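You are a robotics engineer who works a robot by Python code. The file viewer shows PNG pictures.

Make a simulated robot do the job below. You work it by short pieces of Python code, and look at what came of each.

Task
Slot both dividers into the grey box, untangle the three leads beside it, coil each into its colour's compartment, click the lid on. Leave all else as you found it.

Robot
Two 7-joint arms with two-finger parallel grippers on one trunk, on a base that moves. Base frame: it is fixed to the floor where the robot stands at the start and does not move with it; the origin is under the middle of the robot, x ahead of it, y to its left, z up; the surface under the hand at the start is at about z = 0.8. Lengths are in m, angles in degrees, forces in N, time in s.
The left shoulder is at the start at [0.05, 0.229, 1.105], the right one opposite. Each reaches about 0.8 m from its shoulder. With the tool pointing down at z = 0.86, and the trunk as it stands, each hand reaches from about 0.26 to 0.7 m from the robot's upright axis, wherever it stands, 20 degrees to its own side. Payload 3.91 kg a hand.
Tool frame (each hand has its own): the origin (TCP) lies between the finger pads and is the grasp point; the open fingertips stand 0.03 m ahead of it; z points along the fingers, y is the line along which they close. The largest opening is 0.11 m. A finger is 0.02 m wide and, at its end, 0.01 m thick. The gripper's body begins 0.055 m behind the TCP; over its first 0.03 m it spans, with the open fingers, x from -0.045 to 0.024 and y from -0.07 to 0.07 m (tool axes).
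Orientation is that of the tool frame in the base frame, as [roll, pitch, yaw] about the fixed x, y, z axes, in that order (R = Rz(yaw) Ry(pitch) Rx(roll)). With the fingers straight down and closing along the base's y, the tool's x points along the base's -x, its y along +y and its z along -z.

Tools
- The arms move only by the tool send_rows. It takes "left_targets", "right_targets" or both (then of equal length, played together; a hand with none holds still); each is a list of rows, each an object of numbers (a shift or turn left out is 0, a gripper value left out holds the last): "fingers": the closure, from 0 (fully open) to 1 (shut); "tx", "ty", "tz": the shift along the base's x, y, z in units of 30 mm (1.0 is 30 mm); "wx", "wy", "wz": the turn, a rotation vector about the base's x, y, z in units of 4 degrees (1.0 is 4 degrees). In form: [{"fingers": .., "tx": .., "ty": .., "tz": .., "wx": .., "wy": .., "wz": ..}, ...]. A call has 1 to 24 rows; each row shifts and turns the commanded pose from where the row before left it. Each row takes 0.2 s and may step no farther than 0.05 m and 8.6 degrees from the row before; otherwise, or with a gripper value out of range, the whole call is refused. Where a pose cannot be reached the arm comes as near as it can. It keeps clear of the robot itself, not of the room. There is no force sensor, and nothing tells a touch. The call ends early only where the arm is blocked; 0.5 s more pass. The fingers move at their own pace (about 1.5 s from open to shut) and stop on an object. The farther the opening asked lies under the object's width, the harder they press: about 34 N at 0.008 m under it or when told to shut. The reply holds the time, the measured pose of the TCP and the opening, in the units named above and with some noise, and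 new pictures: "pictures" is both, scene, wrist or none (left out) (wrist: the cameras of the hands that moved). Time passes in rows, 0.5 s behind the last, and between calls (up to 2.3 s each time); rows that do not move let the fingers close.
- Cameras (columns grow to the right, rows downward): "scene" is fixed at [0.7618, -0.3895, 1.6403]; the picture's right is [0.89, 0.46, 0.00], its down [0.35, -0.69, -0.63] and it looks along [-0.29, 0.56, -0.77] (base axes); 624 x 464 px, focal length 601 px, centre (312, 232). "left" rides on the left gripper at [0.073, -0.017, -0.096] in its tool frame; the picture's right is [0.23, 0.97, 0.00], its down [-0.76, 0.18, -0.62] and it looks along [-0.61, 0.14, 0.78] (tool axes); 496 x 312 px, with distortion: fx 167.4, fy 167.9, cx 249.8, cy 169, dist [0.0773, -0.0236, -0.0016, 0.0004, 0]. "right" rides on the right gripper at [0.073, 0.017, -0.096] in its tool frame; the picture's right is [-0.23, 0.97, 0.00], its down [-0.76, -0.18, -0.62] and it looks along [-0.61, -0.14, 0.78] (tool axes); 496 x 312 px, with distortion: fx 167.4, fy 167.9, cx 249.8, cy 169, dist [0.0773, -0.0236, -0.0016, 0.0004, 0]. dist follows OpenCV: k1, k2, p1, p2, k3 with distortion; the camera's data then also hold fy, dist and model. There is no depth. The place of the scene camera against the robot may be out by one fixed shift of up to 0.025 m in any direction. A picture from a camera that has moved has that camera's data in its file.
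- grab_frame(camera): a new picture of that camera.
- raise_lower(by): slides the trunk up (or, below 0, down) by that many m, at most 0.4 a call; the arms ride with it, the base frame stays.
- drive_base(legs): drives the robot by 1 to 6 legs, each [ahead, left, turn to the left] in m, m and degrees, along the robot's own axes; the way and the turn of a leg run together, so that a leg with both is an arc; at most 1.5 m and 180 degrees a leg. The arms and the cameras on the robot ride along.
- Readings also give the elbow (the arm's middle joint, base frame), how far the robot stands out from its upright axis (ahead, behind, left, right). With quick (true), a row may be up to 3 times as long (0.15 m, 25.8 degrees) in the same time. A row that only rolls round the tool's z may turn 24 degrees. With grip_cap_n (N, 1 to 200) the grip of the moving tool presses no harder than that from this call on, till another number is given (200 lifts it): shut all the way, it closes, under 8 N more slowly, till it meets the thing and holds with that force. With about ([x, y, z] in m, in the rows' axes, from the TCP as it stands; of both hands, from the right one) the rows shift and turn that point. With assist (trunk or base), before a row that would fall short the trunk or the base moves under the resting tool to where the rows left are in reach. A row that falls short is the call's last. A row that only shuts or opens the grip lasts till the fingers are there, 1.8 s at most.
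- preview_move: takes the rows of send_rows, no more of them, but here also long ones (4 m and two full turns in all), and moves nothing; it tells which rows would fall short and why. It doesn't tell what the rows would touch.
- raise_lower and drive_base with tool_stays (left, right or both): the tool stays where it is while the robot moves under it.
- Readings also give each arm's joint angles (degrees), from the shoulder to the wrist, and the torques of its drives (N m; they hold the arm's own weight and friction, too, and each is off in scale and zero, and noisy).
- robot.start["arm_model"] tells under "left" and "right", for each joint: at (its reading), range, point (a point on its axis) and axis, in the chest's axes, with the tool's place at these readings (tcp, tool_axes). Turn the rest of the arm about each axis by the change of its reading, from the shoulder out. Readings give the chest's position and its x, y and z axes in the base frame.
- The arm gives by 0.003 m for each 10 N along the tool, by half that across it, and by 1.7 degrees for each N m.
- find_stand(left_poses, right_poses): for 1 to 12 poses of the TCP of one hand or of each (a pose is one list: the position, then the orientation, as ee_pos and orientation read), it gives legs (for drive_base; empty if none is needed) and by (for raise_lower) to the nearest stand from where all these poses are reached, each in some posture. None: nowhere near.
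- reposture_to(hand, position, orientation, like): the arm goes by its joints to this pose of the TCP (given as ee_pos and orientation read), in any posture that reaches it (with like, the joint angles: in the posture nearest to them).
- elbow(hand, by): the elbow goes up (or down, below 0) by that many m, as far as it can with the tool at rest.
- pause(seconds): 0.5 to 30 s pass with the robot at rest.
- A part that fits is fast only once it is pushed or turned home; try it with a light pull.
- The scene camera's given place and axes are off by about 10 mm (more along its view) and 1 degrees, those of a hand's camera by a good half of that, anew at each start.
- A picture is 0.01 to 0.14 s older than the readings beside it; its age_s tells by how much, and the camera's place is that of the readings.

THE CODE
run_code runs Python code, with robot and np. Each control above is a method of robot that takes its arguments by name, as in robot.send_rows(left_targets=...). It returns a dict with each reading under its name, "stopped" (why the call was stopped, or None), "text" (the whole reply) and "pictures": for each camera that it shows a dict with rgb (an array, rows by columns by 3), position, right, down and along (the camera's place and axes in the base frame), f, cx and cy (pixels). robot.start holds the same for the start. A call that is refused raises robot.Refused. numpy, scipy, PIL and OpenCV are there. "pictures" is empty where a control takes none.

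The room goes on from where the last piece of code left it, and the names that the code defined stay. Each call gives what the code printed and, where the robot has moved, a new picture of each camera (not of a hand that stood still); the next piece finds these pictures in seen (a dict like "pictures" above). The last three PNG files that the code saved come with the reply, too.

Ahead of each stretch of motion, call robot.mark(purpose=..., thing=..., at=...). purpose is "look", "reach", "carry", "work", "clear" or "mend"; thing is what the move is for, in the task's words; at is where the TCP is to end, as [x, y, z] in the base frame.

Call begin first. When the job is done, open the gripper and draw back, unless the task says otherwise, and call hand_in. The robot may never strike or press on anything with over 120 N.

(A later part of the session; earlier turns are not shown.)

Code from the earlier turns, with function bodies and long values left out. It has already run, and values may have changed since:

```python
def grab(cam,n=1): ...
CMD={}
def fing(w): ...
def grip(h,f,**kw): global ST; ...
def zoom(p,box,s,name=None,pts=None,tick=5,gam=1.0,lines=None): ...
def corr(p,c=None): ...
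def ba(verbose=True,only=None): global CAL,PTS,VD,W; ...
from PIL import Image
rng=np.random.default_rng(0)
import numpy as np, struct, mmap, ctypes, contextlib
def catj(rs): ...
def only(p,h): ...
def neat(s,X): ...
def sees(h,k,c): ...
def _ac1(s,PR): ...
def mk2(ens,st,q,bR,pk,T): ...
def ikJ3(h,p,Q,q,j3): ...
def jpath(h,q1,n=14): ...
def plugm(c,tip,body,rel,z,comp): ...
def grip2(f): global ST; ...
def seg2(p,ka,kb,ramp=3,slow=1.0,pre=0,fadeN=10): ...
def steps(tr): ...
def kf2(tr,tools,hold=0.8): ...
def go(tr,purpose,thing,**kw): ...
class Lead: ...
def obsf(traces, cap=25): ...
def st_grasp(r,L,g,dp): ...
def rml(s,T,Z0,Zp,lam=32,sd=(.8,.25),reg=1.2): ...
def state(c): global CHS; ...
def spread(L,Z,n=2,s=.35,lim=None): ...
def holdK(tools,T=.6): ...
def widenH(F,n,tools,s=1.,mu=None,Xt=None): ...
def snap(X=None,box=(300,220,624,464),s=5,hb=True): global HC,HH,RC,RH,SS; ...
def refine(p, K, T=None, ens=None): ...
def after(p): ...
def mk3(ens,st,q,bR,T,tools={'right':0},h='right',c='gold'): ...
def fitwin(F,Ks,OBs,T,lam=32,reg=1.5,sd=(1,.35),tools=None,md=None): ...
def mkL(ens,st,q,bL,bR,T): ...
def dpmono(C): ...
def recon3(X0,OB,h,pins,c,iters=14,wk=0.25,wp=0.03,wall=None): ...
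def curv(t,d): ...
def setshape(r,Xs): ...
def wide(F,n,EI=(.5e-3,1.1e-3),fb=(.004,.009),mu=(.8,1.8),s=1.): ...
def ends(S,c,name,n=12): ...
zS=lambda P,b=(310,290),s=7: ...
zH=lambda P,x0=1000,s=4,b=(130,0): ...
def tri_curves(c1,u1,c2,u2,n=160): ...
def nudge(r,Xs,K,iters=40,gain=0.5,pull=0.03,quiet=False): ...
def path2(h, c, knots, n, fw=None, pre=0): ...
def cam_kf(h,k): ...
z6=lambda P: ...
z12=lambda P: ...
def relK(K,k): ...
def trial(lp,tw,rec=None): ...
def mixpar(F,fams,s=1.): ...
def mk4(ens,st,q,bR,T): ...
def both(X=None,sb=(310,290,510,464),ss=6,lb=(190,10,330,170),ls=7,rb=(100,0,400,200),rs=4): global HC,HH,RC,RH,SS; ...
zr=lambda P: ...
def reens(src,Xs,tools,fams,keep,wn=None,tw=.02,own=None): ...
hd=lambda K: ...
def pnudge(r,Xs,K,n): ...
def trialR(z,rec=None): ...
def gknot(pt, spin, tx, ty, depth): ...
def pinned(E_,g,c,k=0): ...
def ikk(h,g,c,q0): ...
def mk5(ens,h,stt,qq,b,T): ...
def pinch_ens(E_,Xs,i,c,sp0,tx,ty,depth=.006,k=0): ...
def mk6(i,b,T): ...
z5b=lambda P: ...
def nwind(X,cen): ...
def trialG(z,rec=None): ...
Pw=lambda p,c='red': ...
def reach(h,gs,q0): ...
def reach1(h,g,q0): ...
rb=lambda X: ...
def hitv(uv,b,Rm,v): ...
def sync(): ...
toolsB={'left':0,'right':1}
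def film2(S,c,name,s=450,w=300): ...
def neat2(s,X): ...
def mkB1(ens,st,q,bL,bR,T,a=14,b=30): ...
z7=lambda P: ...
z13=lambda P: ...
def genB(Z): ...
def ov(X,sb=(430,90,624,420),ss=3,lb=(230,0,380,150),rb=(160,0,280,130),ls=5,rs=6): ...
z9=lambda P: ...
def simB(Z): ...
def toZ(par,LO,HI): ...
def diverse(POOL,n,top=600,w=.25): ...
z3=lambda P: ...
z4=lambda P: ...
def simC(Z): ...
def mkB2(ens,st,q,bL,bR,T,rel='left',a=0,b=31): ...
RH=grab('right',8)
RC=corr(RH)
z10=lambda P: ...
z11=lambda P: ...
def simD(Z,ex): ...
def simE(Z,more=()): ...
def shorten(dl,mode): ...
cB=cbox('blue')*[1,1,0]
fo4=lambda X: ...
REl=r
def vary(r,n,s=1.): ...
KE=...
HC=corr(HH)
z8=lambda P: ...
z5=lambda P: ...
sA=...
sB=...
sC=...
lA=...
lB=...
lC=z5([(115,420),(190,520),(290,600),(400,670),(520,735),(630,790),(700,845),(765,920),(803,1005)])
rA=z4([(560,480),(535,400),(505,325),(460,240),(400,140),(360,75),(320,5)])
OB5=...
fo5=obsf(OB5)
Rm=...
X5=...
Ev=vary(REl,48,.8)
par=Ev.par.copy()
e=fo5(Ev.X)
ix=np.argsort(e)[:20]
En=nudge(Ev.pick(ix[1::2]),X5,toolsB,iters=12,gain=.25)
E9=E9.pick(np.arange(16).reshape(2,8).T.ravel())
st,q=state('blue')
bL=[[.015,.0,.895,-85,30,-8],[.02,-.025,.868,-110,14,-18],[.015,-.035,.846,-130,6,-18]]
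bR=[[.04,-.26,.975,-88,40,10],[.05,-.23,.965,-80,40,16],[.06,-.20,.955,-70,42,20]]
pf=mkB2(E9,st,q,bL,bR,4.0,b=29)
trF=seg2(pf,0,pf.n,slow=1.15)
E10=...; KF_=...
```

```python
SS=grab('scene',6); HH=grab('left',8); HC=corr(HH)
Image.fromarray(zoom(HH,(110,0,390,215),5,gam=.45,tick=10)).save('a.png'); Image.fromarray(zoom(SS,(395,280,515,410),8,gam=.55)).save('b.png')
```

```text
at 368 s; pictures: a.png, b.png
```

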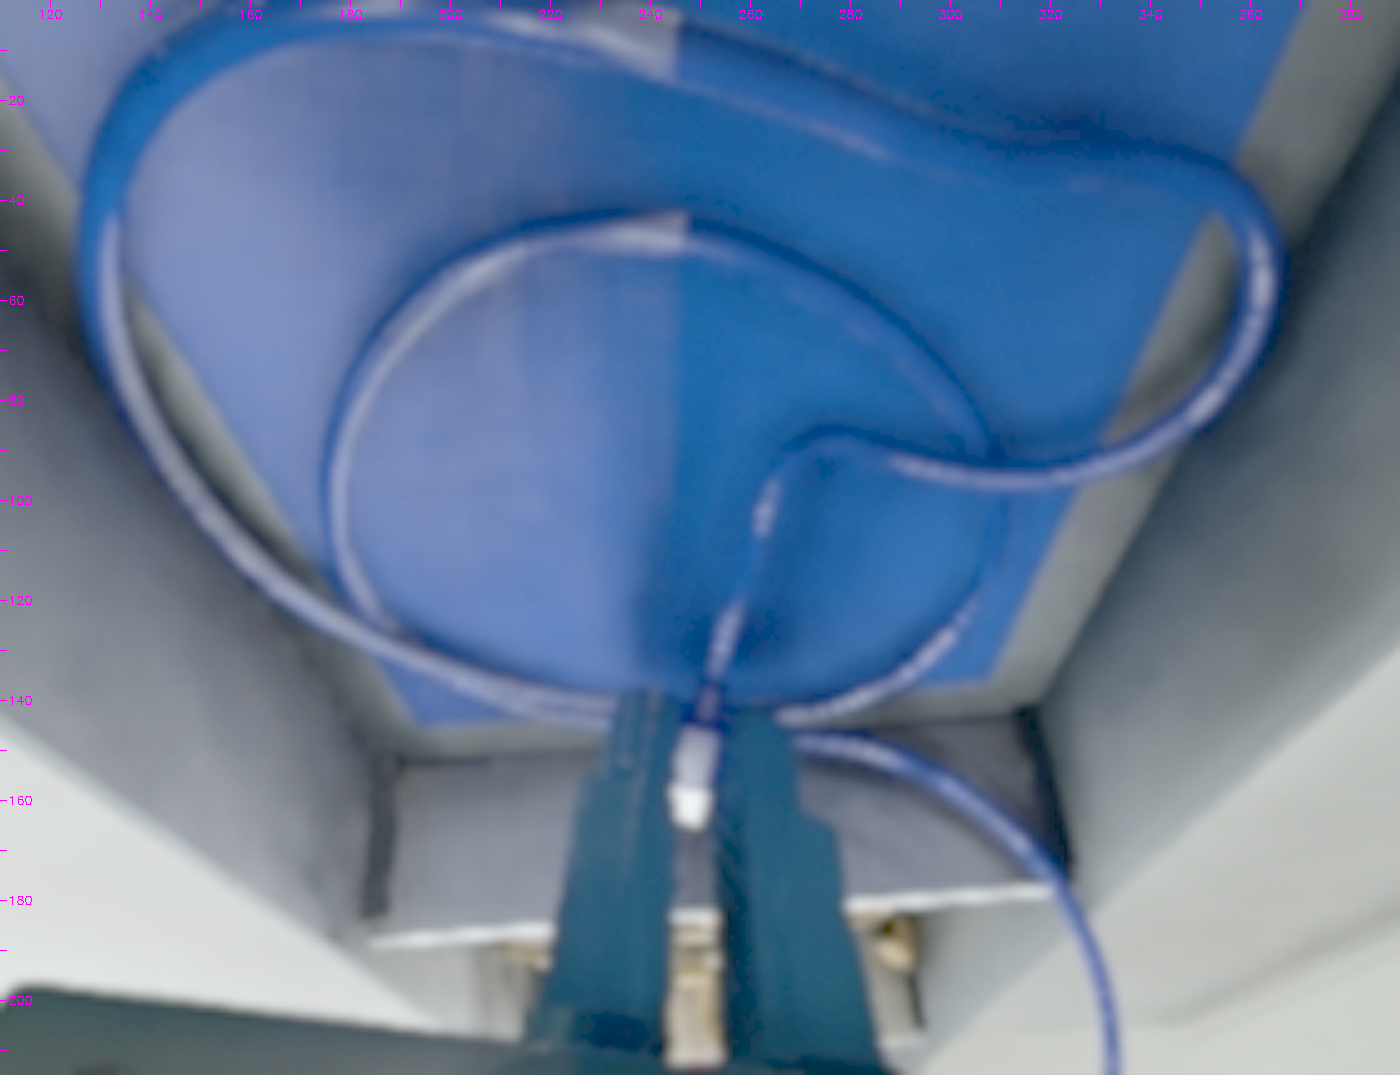

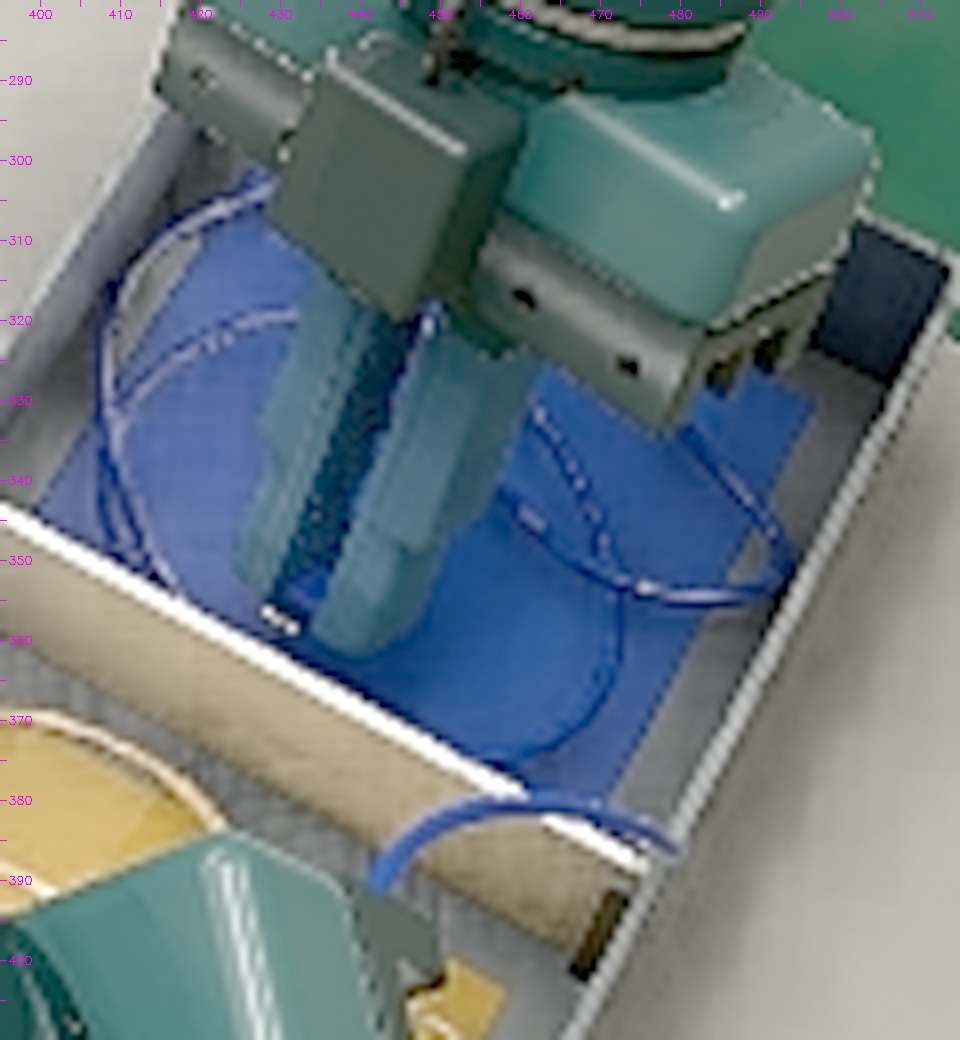

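```python
z5=lambda P:zS(P,(110,0),5)
lA=z5([(710,700),(730,620),(757,545),(772,480),(805,448),(850,447),(920,468),(1010,478),(1110,460),(1200,408),(1252,330),(1260,250),(1225,190),(1150,168),(1050,165),(950,150),(820,105),(680,58),(550,25),(400,15),(260,28),(160,90),(108,190),(110,310),(150,430),(230,545),(340,630),(450,678),(590,705)])
lB=z5([(790,715),(870,695),(945,640),(990,560),(995,470),(955,390),(870,310),(770,255),(650,228),(520,245),(420,310),(355,405),(337,500),(365,595),(420,655),(560,712)])
lC=z5([(800,740),(880,755),(960,800),(1030,860),(1080,930),(1108,1000),(1115,1065)])
sA=z8([(505,495),(560,545),(620,582),(700,598),(765,590),(787,560),(765,520),(720,472),(683,430)]); sA2=z8([(265,185),(200,215),(140,262),(108,330),(112,420),(135,510),(175,590)])
sB=z8([(490,765),(560,740),(605,690),(620,620),(605,550),(575,470),(535,410)]); sB2=z8([(290,315),(220,332),(160,370),(120,415),(103,490),(125,560)]); sC=z8([(680,848),(620,815),(550,800),(480,808),(420,838),(382,885)])
rA=z4([(560,480),(535,390),(510,290),(490,190),(484,100),(498,5)])
OB6=[(HC,lA,(0,17),1),(HC,lB,(15,28),1),(HC,lC,(27,35),1),(W['S'],sA,(1,9),1),(W['S'],sA2,(8,16),1),(W['S'],sB,(16,23),1),(W['S'],sB2,(21,28),1),(W['S'],sC,(30,38),.8),(RC,rA,(34,40),.6)]
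fo6=obsf(OB6); e=fo6(E10.X); print(e.round(1))
X6=recon3(E10.X[e.argmin()].astype(float),OB6,E10.h,[0,1,39,40,41],'blue',iters=12,wall=list(range(2,30)),wk=.15,wp=.02); print(fo6(X6[None])); print((X6-cB)[0:34].round(3).T)
Ev=E10.pick(range(16)); par=Ev.par.copy(); par[:,8]=rng.uniform(2,4,16); Ev.setpar(par)
E11=nudge(Ev,X6,toolsB,iters=12,gain=.2); print(fo6(E11.X).round(1))
ov(np.r_[X6[None],E11.X[:1]],sb=(390,280,530,440),ss=5,lb=(110,0,390,215),rb=(150,0,300,150),ls=4,rs=4)
st,q=state('blue'); print(st)
pg=mkB2(E11,st,q,[st['left']+[0,0,-.001,0,0,0],st['left']+[0,0,-.002,0,0,0]],[st['right']]*2,1.6,b=29); pg.ws=3; pg.rn=.035; pg.wtop=20; only(pg,'left'); pg.show(); print(pg.S[-1,0,:,:29,2].max(-1).round(3)); ends(pg.S[-1,0],'blue','c.png')
```

```text
[4.6 5.  6.3 5.  5.  4.9 5.5 4.9 5.6 4.8 5.8 4.5 5.9 4.7 5.3 5.2]
[1.959]
[[-0.007  0.     0.008  0.031  0.055  0.063  0.04   0.022  0.003 -0.021 -0.041 -0.057 -0.063 -0.058 -0.042 -0.023 -0.     0.024  0.043  0.047  0.036  0.018 -0.006 -0.03  -0.046 -0.052 -0.042 -0.02
   0.004  0.028  0.049  0.065  0.073  0.073]
 [-0.051 -0.03  -0.008  0.002  0.002  0.025  0.035  0.045  0.056  0.058  0.05   0.031  0.008 -0.016 -0.035 -0.05  -0.06  -0.056 -0.04  -0.016  0.006  0.023  0.03   0.023  0.005 -0.019 -0.042 -0.051
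  -0.051 -0.05  -0.055 -0.065 -0.079 -0.091]
 [ 0.828  0.818  0.809  0.805  0.809  0.806  0.807  0.821  0.831  0.825  0.814  0.81   0.812  0.81   0.807  0.804  0.804  0.805  0.805  0.805  0.804  0.804  0.804  0.804  0.805  0.805  0.804  0.807
   0.813  0.819  0.832  0.847  0.866  0.887]]
drift mm [4.2 3.9 3.7 3.8 3.8 4.1 3.9 3.6 4.1 3.9 3.8 3.6 3.9 4.  3.8 4. ] dOi [0.11 0.11 0.11 0.11 0.11 0.11 0.12 0.11]
[3.9 3.8 3.8 3.8 3.8 3.8 3.8 3.7 3.9 3.7 3.8 3.8 3.8 3.8 3.8 3.8]
{'left': array([  -0.004,   -0.029,    0.848, -112.276,    2.249,  -26.138]), 'right': array([  0.061,  -0.227,   0.98 , -58.076,  31.612,  26.145])}
f 0.48 arm 0.04 out [0 0 0 0 0 0 0 0 0 0 0 4 0 0 0 0] wind [2.1 2.1 2.1 2.1 2.1 2.1 2.1 2.1 2.1 2.  2.1 1.8] turn [1.9 1.9 1.9 1.9 1.9 1.9 1.9 1.9 1.9 1.9 1.9 2. ]
left E 0.0000 cl 0.004 qend [  86.   33. -107.   83.  108.  -51.  -66.]
[[  -0.004   -0.029    0.848 -112.       2.     -26.   ]
 [  -0.004   -0.029    0.847 -112.       2.     -26.   ]
 [  -0.004   -0.029    0.846 -112.       2.     -26.   ]]
right E 0.0000 cl 0.027 qend [  97.   40. -102.   94.   81.  -43.  113.]
[[  0.061  -0.227   0.98  -58.     32.     26.   ]
 [  0.061  -0.227   0.98  -58.     32.     26.   ]
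 [  0.061  -0.227   0.98  -58.     32.     26.   ]]
gap 0.127
[0.822 0.827 0.824 0.827 0.823 0.828 0.824 0.828 0.823 0.829 0.823 0.908 0.822 0.828 0.823 0.826]
at 368 s; pictures: a.png, b.png, c.png
```

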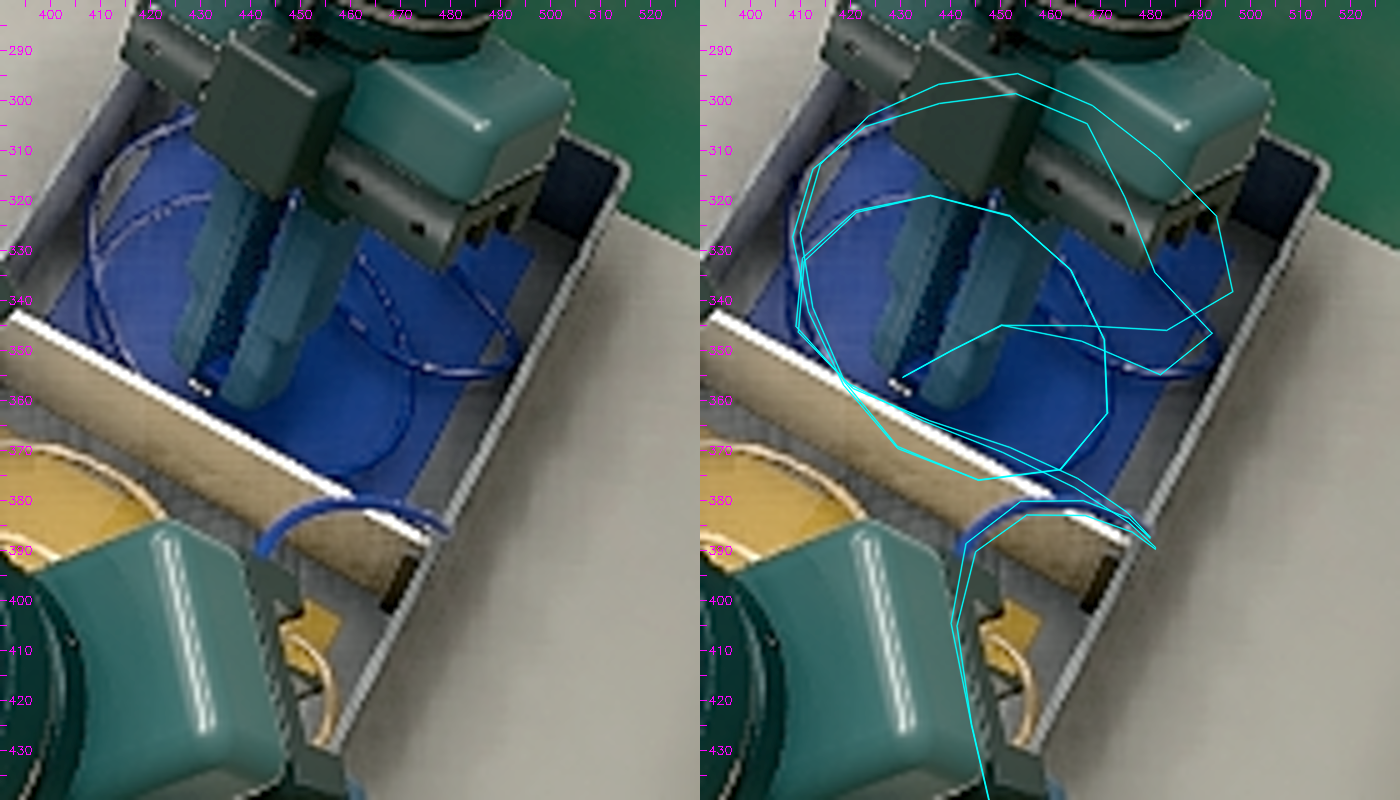

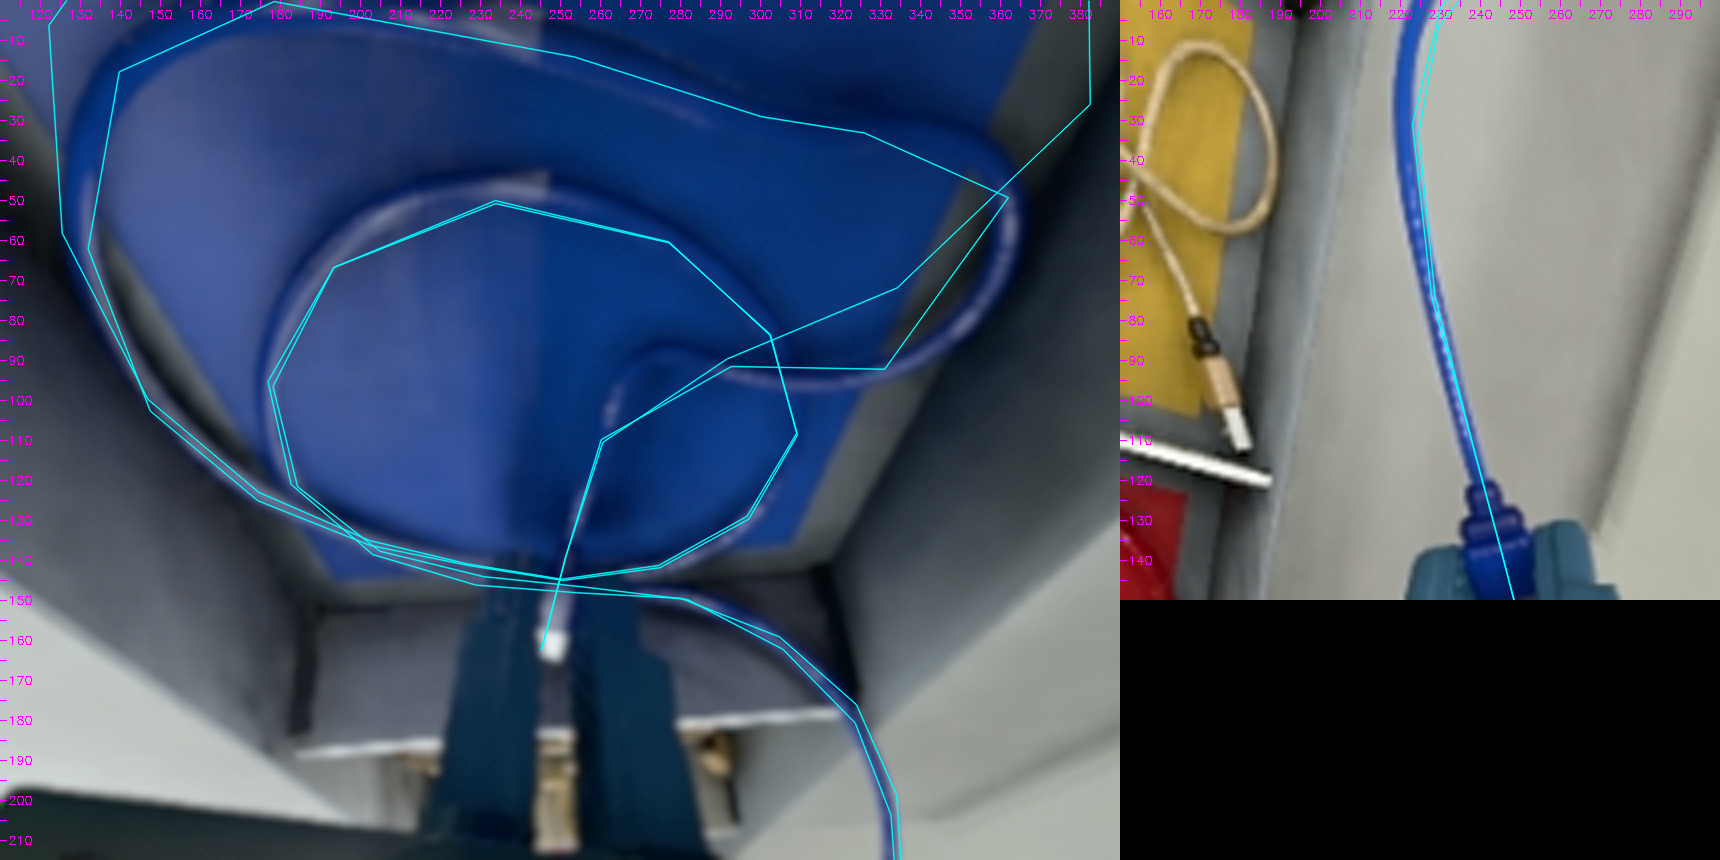

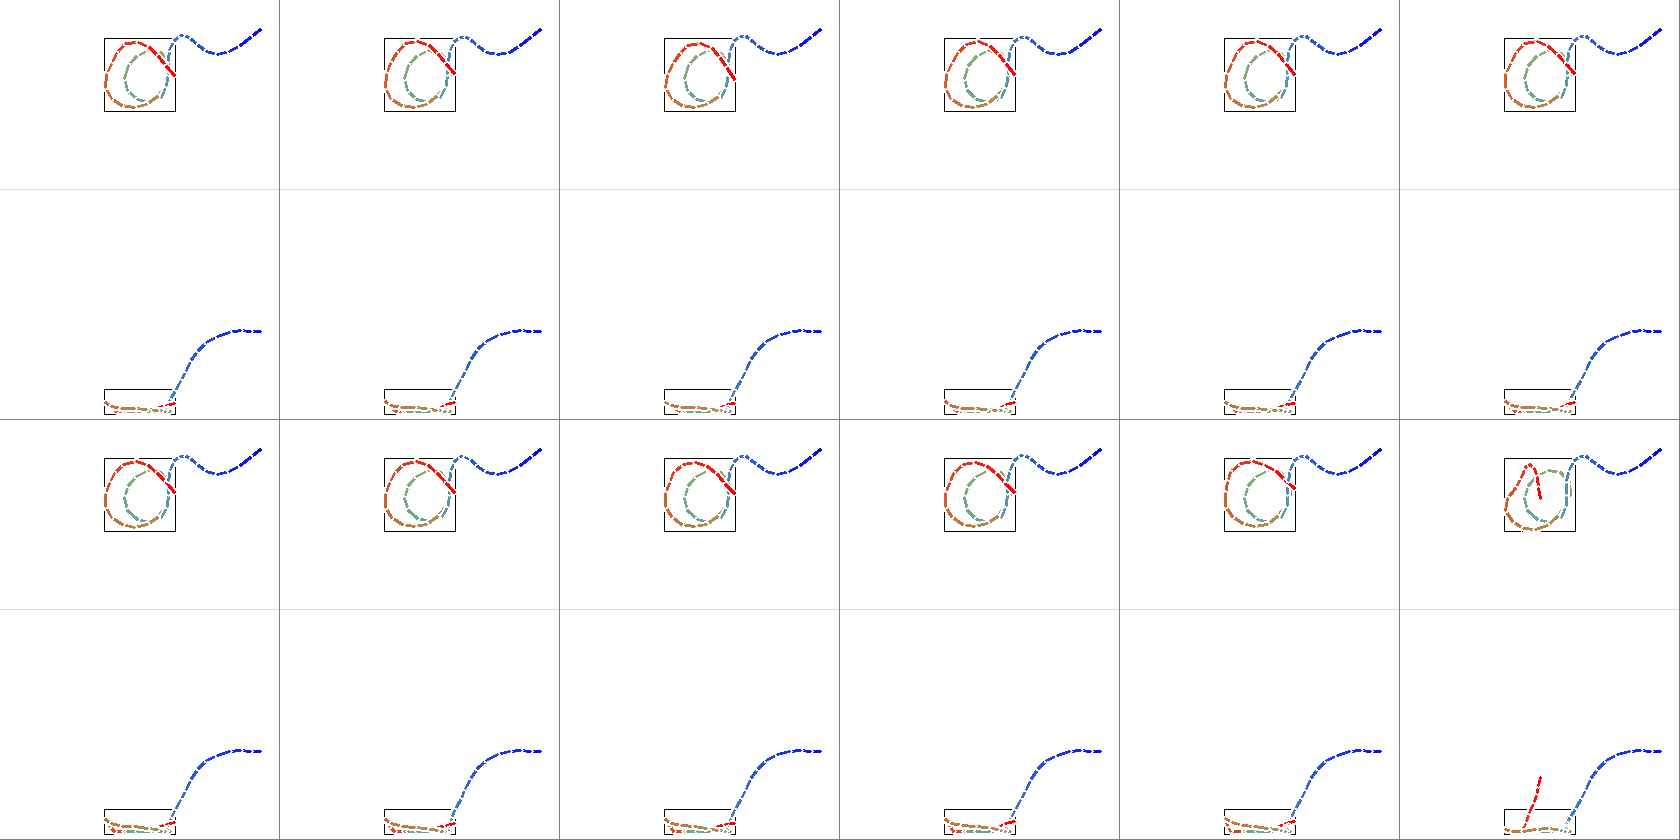

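```python
robot.mark(purpose='clear',thing='blue lead',at=CMD['left'][0].round(3).tolist())
grip('left',fing(0.04)); robot.pause(seconds=0.5)
both(None); Image.fromarray(zoom(HH,(110,0,390,215),4,gam=.45,tick=10)).save('b.png'); Image.fromarray(zoom(SS,(395,280,515,410),7,gam=.55)).save('a.png'); Image.fromarray(zoom(RH,(100,0,400,200),2)).save('c.png')
```

```text
t 368.3 stopped None
left [0.7343, 0.0726, 0.8498] [170.0, 24.5, 65.5] open 0.0405 err mm [ 0.1 -0.1  1.7] deg [-0.1  0.2 -0.1]
   J [89.8, 32.2, -111.7, 82.8, 112.9, -48.1, -67.0] T [15.21, 0.27, 6.35, -0.5, 0.2, 0.25, 0.01] elb [0.5642, 0.3764, 1.1297]
at 369 s; pictures: scene, left, b.png, a.png, c.png
```

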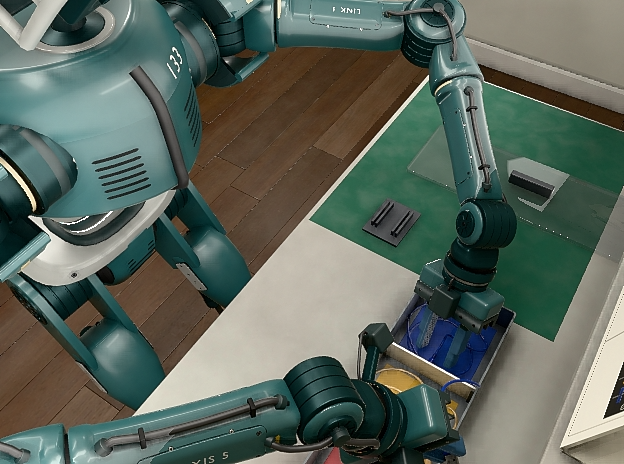

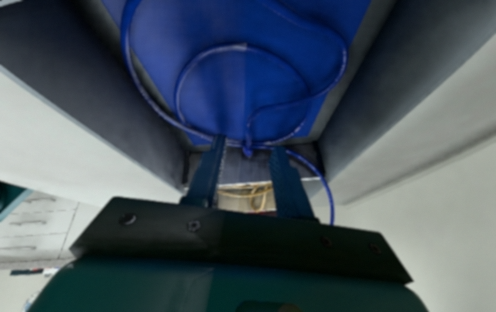

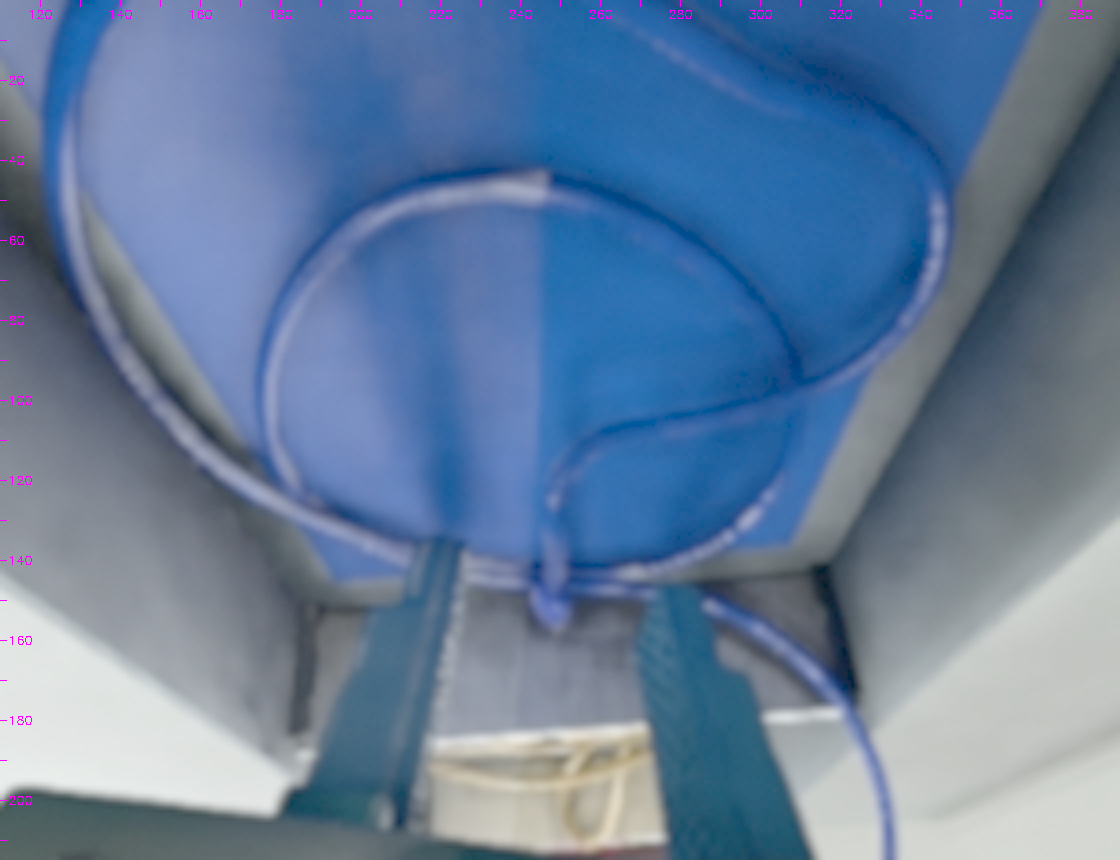

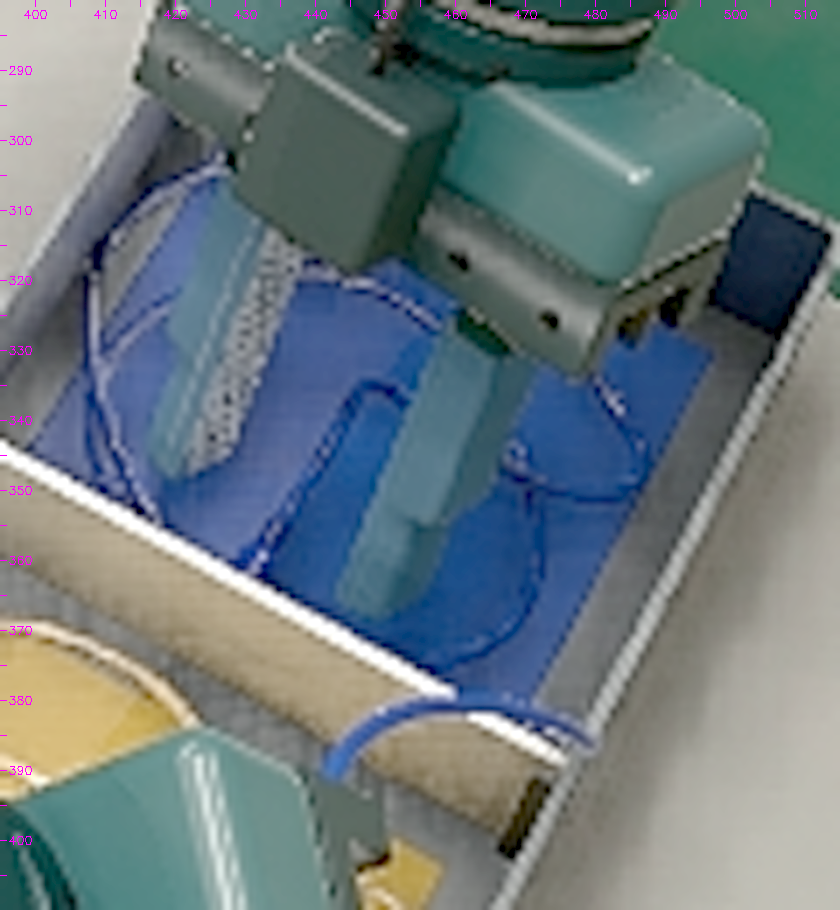

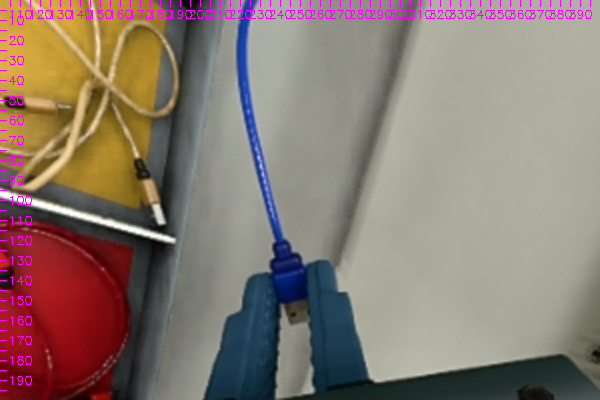

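```python
tr=path2('left','blue',[[-.004,-.021,.88,-112,2,-26],[-.004,0.0,.925,-110,2,-28],[-.002,.09,.985,-100,1,-34],[0,.21,1.02,-90,0,-38]],14,fw=[.04,.04,.045,.05])
KG=relK(holdK(toolsB,.2),0)
if go(tr,'clear','blue lead'):
    both(None); Image.fromarray(zoom(HH,(170,0,370,150),6,gam=.55,tick=10)).save('b.png'); Image.fromarray(zoom(SS,(385,270,525,410),7,gam=.55)).save('a.png'); Image.fromarray(zoom(RH,(100,0,400,200),2)).save('c.png')
```

```text
14 rows: every row is in reach
{'left': (np.float64(0.045), np.float64(4.8), 14)}
t 372.2 stopped None
left [0.7651, 0.3092, 1.0212] [-175.5, 37.7, 91.4] open 0.0494 err mm [ 1.6 -0.5  1.2] deg [ 0.1 -0.1 -0.1]
   J [100.0, 57.8, -100.7, 68.0, 133.3, -84.0, -76.6] T [12.67, -1.87, 6.41, -0.91, 0.64, -0.03, -0.02] elb [0.484, 0.4863, 1.1714]
at 372 s; pictures: scene, left, b.png, a.png, c.png
```

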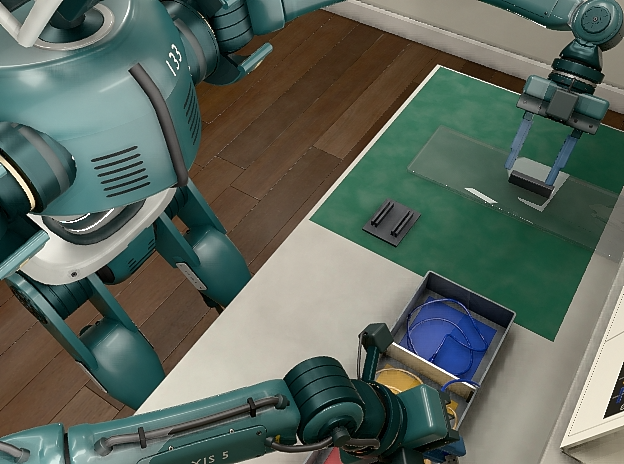

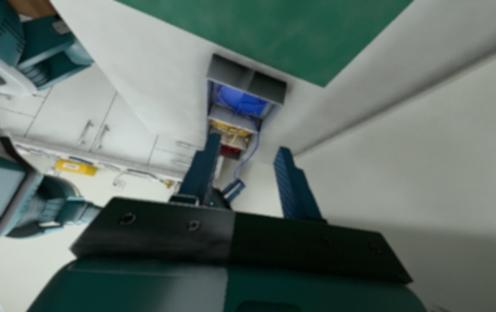

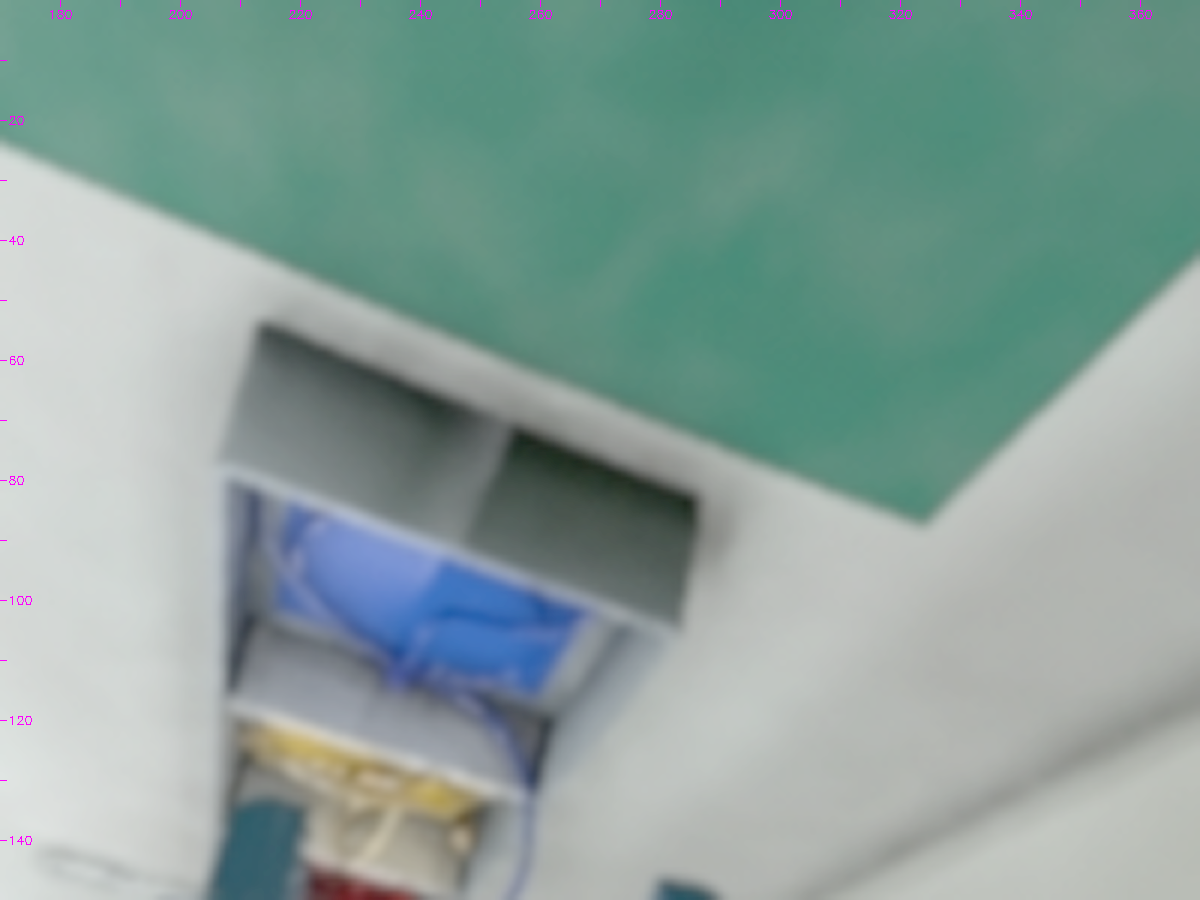

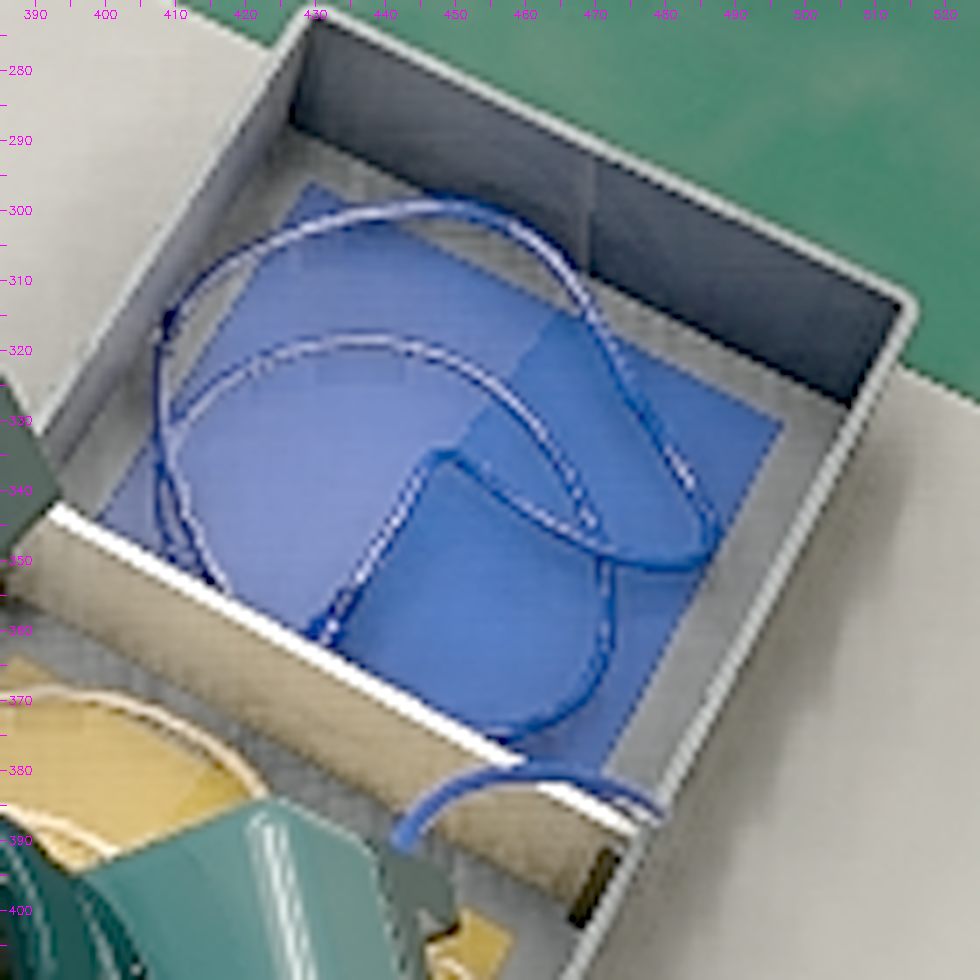

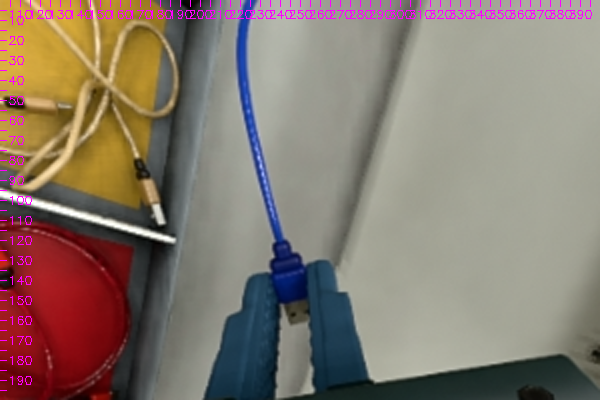

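```python
z7=lambda P:zS(P,(385,270),7)
sA=z7([(320,635),(360,575),(405,505),(440,455),(490,492),(560,538),(630,563),(690,562),(712,530),(680,465),(630,380),(585,295),(535,240),(460,208),(380,212),(290,238),(210,280),(168,330),(163,410),(180,490),(215,580)])
sB=z7([(490,738),(560,712),(598,665),(607,590),(590,510),(550,435),(490,380),(410,345),(330,345),(250,372),(185,420),(160,490),(180,565)]); sC=z7([(660,810),(600,780),(530,772),(460,785),(420,812),(400,840)])
z6=lambda P:zS(P,(170,0),6); lC=z6([(440,690),(490,715),(520,770),(527,830),(515,895)]); lA=z6([(400,675),(425,635),(460,620),(520,632),(570,622)])
OB7=[(W['S'],sA,(0,16),1),(W['S'],sB,(15,28),1),(W['S'],sC,(30,38),.8),(HC,lC,(28,36),1),(HC,lA,(0,6),.6),(RC,rA,(34,40),.6)]
fo7=obsf(OB7); KG=relK(KF_,0); best=[]
for ky in (200,45,35,28,22,17,13):
  for mu in (1.6,2.6):
    r=REl.pick(range(8)); par=r.par.copy(); par[:,8]=mu; par[:,6]=ky; r.setpar(par); r.run(*KE); a=fo5(r.X); r.run(*KF_); b=fo6(r.X); r.free(0); r.run(*KG); c=fo7(r.X); print(ky,mu,np.median(a).round(1),np.median(b).round(1),np.median(c).round(1),c.min().round(1)); best.append((np.median(a+b+c),r))
best.sort(key=lambda a:a[0]); r=best[0][1]; e=fo7(r.X)
X7=recon3(r.X[e.argmin()].astype(float),OB7,r.h,[39,40,41],'blue',iters=12,wall=list(range(0,30)),wk=.15,wp=.03); print(fo7(X7[None])); print((X7-cB)[0:36].round(3).T)
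ov(np.r_[X7[None],r.X[e.argmin()][None]],sb=(390,280,530,440),ss=5,lb=(190,50,310,170),rb=(150,0,300,150),ls=6,rs=4); film2(np.r_[X7[None],r.X[:5]][:,None],'blue','c.png')
```

```text
200 1.6 4.8 7.1 7.9 6.6
200 2.6 3.9 6.0 7.2 6.6
45 1.6 4.7 7.0 7.8 6.4
45 2.6 3.9 6.0 6.9 6.1
35 1.6 4.6 7.0 7.2 6.2
35 2.6 4.0 6.1 6.0 4.9
28 1.6 4.5 6.7 5.8 5.5
28 2.6 3.9 6.0 5.6 5.1
22 1.6 4.2 5.3 6.1 4.5
22 2.6 3.8 4.7 5.1 4.4
17 1.6 3.6 4.4 5.3 4.1
17 2.6 3.7 4.6 7.0 5.0
13 1.6 3.7 4.4 4.9 4.1
13 2.6 3.8 4.8 5.5 4.8
[1.891]
[[-0.008 -0.002 -0.001  0.012  0.036  0.056  0.045  0.025  0.004 -0.02  -0.038 -0.051 -0.061 -0.058 -0.043 -0.024 -0.002  0.022  0.04   0.047  0.037  0.019 -0.004 -0.028 -0.045 -0.053 -0.045 -0.028
  -0.004  0.02   0.043  0.06   0.069  0.071  0.061  0.049]
 [-0.062 -0.04  -0.017 -0.003 -0.001  0.012  0.033  0.047  0.058  0.059  0.044  0.023  0.001 -0.024 -0.043 -0.058 -0.065 -0.06  -0.044 -0.02   0.003  0.02   0.028  0.023  0.006 -0.018 -0.041 -0.058
  -0.066 -0.064 -0.062 -0.067 -0.075 -0.085 -0.097 -0.113]
 [ 0.816  0.826  0.834  0.818  0.814  0.812  0.804  0.807  0.814  0.82   0.825  0.829  0.831  0.829  0.827  0.822  0.815  0.809  0.806  0.808  0.809  0.81   0.809  0.807  0.805  0.804  0.807  0.811
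   0.811  0.811  0.819  0.837  0.859  0.881  0.9    0.915]]
at 372 s; pictures: a.png, b.png, c.png
```

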